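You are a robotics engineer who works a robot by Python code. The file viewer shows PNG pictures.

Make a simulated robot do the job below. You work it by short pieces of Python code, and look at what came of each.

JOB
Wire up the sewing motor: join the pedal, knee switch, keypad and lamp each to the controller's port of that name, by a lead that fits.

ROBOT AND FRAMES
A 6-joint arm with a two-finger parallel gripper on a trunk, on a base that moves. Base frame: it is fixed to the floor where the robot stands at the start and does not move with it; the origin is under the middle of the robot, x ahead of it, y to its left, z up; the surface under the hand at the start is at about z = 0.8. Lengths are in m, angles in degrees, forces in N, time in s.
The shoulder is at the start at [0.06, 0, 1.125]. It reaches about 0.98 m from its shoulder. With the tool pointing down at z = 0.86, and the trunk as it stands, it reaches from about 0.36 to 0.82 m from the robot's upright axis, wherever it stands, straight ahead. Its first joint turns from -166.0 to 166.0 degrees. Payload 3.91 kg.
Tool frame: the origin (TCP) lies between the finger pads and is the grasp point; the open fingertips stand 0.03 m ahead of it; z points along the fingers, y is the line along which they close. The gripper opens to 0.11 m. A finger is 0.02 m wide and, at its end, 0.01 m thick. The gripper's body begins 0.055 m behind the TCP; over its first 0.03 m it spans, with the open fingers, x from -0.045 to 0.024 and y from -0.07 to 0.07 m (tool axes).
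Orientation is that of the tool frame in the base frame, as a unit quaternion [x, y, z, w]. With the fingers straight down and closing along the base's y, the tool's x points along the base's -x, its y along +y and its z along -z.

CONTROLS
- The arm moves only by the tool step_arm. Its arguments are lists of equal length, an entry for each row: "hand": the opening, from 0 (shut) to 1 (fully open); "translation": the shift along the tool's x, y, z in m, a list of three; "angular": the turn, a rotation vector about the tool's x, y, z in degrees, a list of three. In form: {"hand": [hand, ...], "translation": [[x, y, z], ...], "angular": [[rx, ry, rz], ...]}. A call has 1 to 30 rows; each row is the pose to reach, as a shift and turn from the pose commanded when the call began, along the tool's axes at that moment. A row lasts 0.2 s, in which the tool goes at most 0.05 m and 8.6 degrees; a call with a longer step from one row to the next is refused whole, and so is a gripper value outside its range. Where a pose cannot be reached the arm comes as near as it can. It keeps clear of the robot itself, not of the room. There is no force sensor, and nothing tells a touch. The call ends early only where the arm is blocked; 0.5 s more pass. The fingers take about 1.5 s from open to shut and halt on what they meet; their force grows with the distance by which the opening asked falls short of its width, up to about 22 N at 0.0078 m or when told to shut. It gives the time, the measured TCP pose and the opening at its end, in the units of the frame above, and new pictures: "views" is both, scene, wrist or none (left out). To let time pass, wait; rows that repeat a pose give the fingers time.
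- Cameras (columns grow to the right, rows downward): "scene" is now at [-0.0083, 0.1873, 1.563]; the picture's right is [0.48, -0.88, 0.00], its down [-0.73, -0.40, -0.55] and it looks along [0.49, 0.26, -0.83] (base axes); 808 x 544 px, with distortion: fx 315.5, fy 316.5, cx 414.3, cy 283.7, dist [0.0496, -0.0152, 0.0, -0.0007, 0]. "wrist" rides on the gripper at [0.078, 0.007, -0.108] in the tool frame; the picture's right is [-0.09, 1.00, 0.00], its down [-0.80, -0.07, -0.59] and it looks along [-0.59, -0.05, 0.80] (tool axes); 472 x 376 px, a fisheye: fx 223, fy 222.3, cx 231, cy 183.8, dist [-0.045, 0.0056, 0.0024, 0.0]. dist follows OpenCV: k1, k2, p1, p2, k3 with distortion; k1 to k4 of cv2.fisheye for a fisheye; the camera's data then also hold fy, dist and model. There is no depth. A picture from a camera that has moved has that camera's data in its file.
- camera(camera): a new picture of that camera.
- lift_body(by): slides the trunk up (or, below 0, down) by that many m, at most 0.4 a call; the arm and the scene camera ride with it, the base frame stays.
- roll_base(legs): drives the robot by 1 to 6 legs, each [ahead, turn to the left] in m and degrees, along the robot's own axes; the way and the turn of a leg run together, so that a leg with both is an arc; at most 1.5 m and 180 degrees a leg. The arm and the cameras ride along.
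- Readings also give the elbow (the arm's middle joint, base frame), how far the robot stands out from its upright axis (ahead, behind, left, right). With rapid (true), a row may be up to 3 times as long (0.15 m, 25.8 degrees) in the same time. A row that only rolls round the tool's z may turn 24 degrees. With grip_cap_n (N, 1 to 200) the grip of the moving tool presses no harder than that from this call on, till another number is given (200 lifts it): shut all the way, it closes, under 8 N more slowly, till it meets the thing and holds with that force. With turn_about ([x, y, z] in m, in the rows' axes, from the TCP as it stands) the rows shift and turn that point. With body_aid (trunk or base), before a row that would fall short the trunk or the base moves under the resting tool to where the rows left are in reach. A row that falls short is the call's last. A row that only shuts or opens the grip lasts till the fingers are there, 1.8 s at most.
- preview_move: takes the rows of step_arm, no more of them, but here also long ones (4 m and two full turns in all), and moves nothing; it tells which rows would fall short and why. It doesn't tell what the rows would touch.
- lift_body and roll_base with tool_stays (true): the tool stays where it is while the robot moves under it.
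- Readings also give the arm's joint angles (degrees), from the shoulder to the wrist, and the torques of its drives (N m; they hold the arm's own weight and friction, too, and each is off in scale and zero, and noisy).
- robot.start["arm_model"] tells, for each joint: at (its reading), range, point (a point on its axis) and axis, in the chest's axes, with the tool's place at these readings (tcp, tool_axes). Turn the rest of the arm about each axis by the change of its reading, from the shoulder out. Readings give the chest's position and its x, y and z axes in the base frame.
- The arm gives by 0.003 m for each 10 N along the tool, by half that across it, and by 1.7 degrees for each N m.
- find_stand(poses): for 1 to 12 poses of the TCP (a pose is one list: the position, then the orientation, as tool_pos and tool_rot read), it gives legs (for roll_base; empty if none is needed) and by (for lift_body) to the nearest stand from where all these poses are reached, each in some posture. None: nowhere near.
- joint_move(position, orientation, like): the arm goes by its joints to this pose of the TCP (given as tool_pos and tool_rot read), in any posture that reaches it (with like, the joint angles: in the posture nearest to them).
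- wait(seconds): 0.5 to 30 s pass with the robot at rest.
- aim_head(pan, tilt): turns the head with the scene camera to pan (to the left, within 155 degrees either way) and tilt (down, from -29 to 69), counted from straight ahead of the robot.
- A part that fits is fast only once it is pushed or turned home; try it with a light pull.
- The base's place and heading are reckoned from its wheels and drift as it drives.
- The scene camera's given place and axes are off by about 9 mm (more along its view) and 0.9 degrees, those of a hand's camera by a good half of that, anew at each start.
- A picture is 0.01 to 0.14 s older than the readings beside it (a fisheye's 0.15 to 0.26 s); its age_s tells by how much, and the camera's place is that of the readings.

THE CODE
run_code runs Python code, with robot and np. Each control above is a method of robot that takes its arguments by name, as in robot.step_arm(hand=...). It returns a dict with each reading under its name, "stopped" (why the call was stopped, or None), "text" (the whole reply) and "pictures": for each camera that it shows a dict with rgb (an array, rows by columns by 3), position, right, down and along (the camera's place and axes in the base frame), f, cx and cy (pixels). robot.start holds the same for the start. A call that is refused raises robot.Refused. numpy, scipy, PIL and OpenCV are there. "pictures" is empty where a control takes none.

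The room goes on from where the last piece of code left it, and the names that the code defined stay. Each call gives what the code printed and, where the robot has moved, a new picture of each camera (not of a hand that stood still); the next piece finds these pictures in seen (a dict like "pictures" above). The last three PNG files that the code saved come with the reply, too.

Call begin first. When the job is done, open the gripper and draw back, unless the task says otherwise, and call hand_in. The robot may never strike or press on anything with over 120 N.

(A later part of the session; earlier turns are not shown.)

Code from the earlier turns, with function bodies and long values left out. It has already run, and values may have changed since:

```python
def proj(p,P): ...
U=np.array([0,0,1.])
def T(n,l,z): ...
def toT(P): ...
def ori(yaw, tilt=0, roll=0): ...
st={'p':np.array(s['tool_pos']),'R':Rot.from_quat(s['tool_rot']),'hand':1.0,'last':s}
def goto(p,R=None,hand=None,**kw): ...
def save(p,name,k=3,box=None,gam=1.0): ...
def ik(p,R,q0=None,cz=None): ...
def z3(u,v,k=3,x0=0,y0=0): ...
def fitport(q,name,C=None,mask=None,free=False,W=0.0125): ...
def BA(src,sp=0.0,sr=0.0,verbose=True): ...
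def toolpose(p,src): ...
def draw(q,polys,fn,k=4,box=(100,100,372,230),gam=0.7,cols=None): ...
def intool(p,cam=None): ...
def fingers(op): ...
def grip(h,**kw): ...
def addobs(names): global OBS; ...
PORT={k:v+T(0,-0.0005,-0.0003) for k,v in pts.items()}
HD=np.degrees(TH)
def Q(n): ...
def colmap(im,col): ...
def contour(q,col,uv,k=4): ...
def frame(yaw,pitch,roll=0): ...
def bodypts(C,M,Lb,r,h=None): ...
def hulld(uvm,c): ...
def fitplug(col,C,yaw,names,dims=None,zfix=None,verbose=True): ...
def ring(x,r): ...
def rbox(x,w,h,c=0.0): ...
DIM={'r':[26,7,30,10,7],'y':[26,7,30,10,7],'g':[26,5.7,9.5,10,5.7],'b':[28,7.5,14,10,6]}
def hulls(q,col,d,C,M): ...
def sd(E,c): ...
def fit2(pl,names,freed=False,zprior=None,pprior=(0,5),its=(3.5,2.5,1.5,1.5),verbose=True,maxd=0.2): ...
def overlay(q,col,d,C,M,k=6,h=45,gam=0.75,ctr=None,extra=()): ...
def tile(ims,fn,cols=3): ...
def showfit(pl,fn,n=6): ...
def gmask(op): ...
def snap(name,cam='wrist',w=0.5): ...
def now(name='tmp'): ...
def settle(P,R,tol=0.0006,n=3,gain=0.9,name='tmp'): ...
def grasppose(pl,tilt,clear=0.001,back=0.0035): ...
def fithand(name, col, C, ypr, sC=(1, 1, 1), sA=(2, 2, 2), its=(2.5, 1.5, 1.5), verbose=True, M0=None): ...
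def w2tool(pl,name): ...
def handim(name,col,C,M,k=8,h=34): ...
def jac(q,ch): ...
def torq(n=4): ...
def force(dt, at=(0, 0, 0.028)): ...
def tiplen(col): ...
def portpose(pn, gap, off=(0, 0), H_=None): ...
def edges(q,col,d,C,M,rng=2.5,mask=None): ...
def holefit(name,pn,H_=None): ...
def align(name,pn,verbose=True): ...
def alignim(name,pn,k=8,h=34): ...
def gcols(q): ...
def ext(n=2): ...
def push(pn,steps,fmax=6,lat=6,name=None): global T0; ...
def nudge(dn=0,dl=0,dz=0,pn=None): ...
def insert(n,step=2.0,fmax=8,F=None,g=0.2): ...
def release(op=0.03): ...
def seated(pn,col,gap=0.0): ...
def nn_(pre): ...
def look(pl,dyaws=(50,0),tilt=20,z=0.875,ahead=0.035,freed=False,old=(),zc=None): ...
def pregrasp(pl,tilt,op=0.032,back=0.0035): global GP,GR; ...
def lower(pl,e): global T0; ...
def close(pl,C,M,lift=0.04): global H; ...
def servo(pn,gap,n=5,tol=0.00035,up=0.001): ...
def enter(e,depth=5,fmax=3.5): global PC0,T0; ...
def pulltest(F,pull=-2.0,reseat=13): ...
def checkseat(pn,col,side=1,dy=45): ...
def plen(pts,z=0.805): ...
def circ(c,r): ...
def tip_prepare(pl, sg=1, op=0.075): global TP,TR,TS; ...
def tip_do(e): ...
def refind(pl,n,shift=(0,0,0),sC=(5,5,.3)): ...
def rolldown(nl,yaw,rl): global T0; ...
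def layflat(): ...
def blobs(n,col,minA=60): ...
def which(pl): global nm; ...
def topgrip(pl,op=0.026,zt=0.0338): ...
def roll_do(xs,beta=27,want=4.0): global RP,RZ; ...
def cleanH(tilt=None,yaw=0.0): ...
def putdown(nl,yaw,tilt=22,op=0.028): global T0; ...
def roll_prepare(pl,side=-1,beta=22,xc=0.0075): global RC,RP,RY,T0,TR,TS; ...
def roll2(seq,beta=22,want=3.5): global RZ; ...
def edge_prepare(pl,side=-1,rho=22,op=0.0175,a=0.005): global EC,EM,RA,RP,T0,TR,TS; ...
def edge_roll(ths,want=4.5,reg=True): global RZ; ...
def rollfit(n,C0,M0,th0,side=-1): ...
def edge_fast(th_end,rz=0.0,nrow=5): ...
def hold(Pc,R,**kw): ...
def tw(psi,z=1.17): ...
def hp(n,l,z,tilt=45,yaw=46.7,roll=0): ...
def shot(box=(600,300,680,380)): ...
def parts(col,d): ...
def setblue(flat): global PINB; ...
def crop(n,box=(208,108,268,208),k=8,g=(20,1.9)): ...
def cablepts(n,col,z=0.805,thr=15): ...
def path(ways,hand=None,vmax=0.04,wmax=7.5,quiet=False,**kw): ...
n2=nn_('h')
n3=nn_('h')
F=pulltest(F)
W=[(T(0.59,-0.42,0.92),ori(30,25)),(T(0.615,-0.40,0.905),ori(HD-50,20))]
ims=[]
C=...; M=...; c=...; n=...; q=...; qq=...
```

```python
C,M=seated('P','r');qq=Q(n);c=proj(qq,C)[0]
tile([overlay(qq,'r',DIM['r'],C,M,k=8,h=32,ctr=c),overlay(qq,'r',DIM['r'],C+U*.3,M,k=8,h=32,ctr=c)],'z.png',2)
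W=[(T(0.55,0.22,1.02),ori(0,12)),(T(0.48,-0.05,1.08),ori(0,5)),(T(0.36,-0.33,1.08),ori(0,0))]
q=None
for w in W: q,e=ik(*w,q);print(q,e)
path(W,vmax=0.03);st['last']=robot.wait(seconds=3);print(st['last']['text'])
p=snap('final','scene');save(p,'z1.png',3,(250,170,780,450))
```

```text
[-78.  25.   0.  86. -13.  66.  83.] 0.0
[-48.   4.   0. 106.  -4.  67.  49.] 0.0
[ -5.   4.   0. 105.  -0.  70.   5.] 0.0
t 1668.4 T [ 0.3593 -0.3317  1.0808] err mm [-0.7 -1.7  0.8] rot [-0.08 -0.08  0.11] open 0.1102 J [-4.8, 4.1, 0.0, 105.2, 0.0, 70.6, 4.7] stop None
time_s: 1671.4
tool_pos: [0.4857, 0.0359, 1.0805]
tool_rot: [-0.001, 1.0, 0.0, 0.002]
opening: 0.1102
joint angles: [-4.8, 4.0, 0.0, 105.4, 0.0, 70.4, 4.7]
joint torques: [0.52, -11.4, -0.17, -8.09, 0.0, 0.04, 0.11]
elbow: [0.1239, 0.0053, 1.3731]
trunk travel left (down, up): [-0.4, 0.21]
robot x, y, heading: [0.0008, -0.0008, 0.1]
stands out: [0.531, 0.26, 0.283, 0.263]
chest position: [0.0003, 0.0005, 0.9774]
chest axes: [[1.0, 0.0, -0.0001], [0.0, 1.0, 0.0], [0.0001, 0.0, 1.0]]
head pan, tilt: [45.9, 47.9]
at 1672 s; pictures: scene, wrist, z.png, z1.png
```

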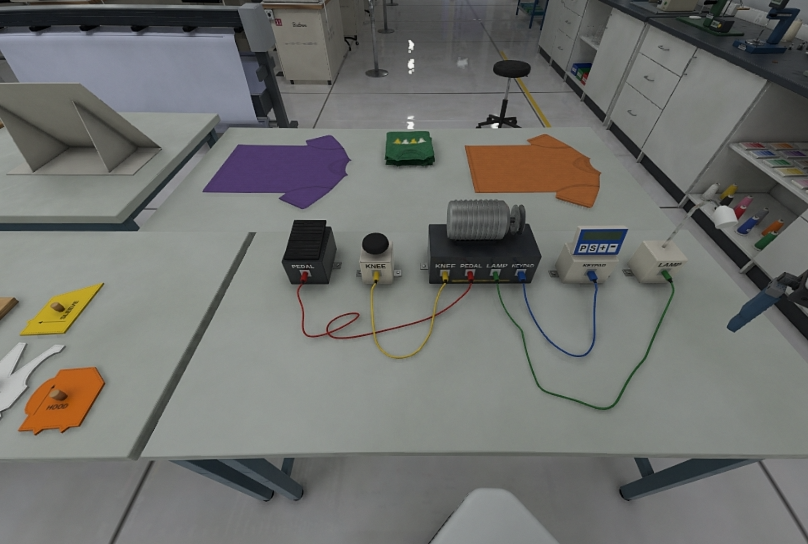

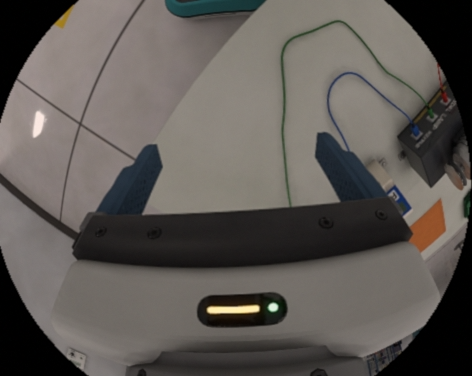

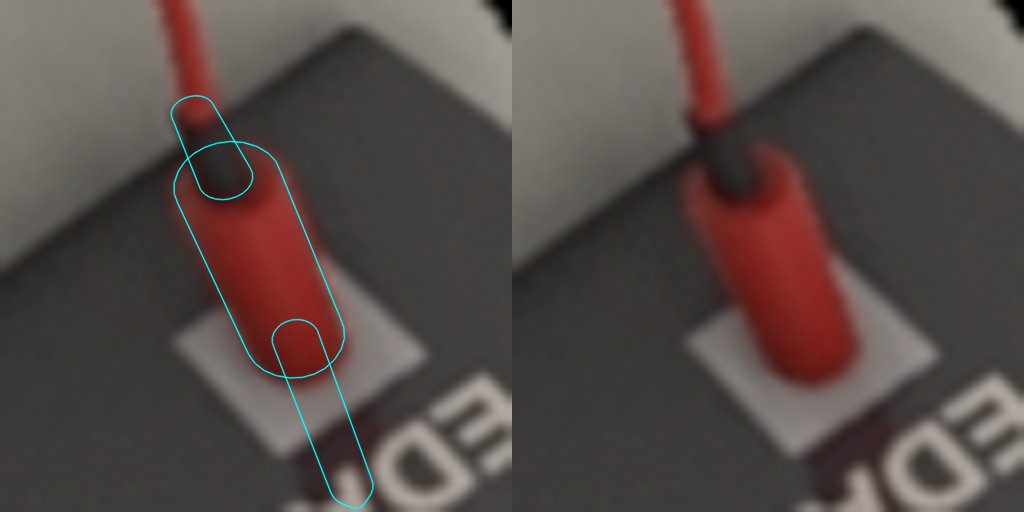

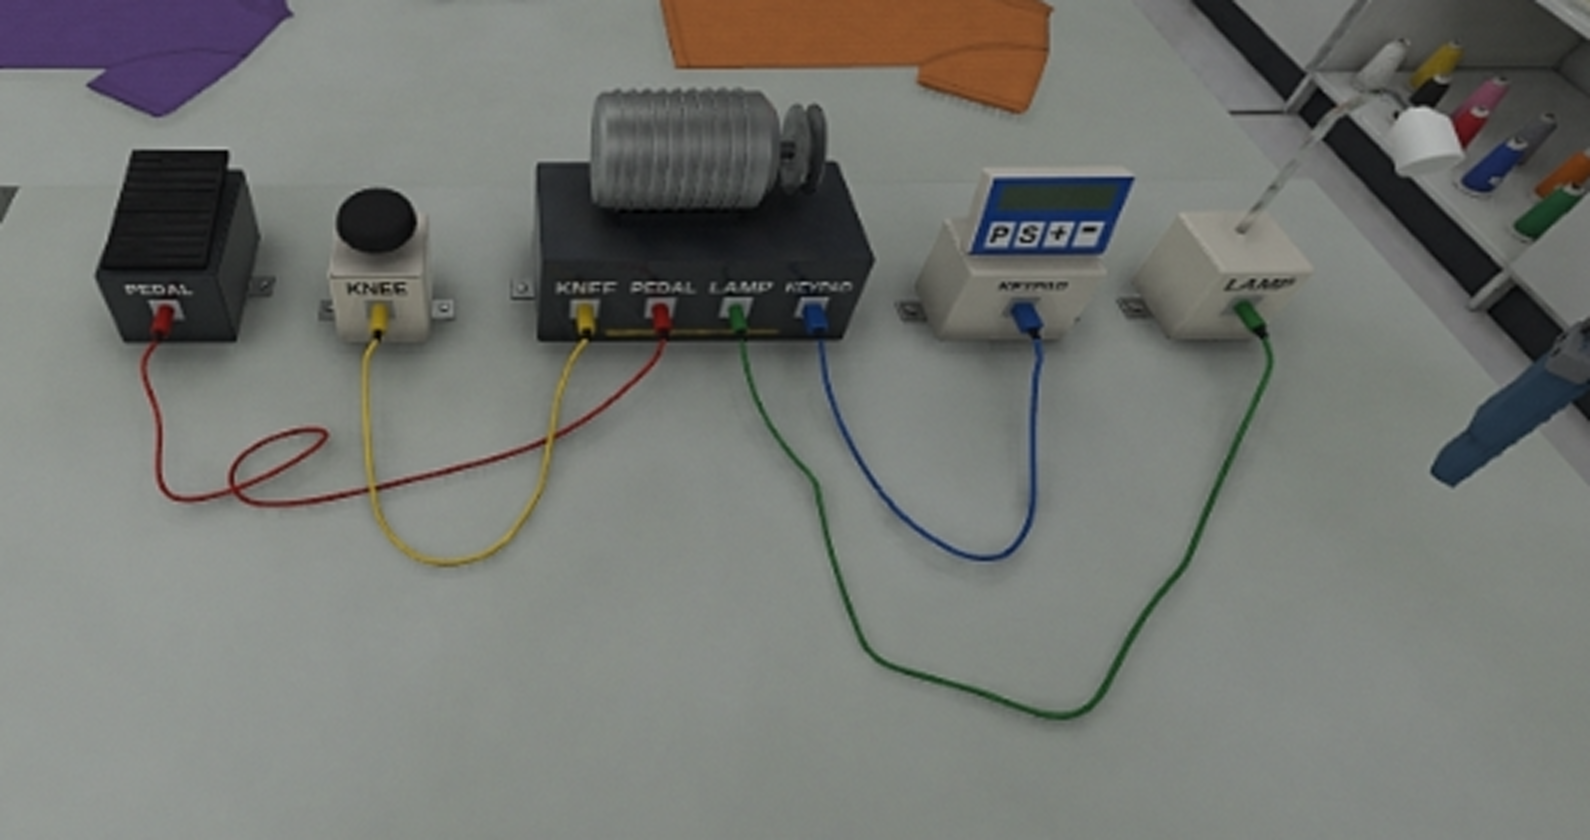

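Request:
hand_in()

```text
Handed in.
```

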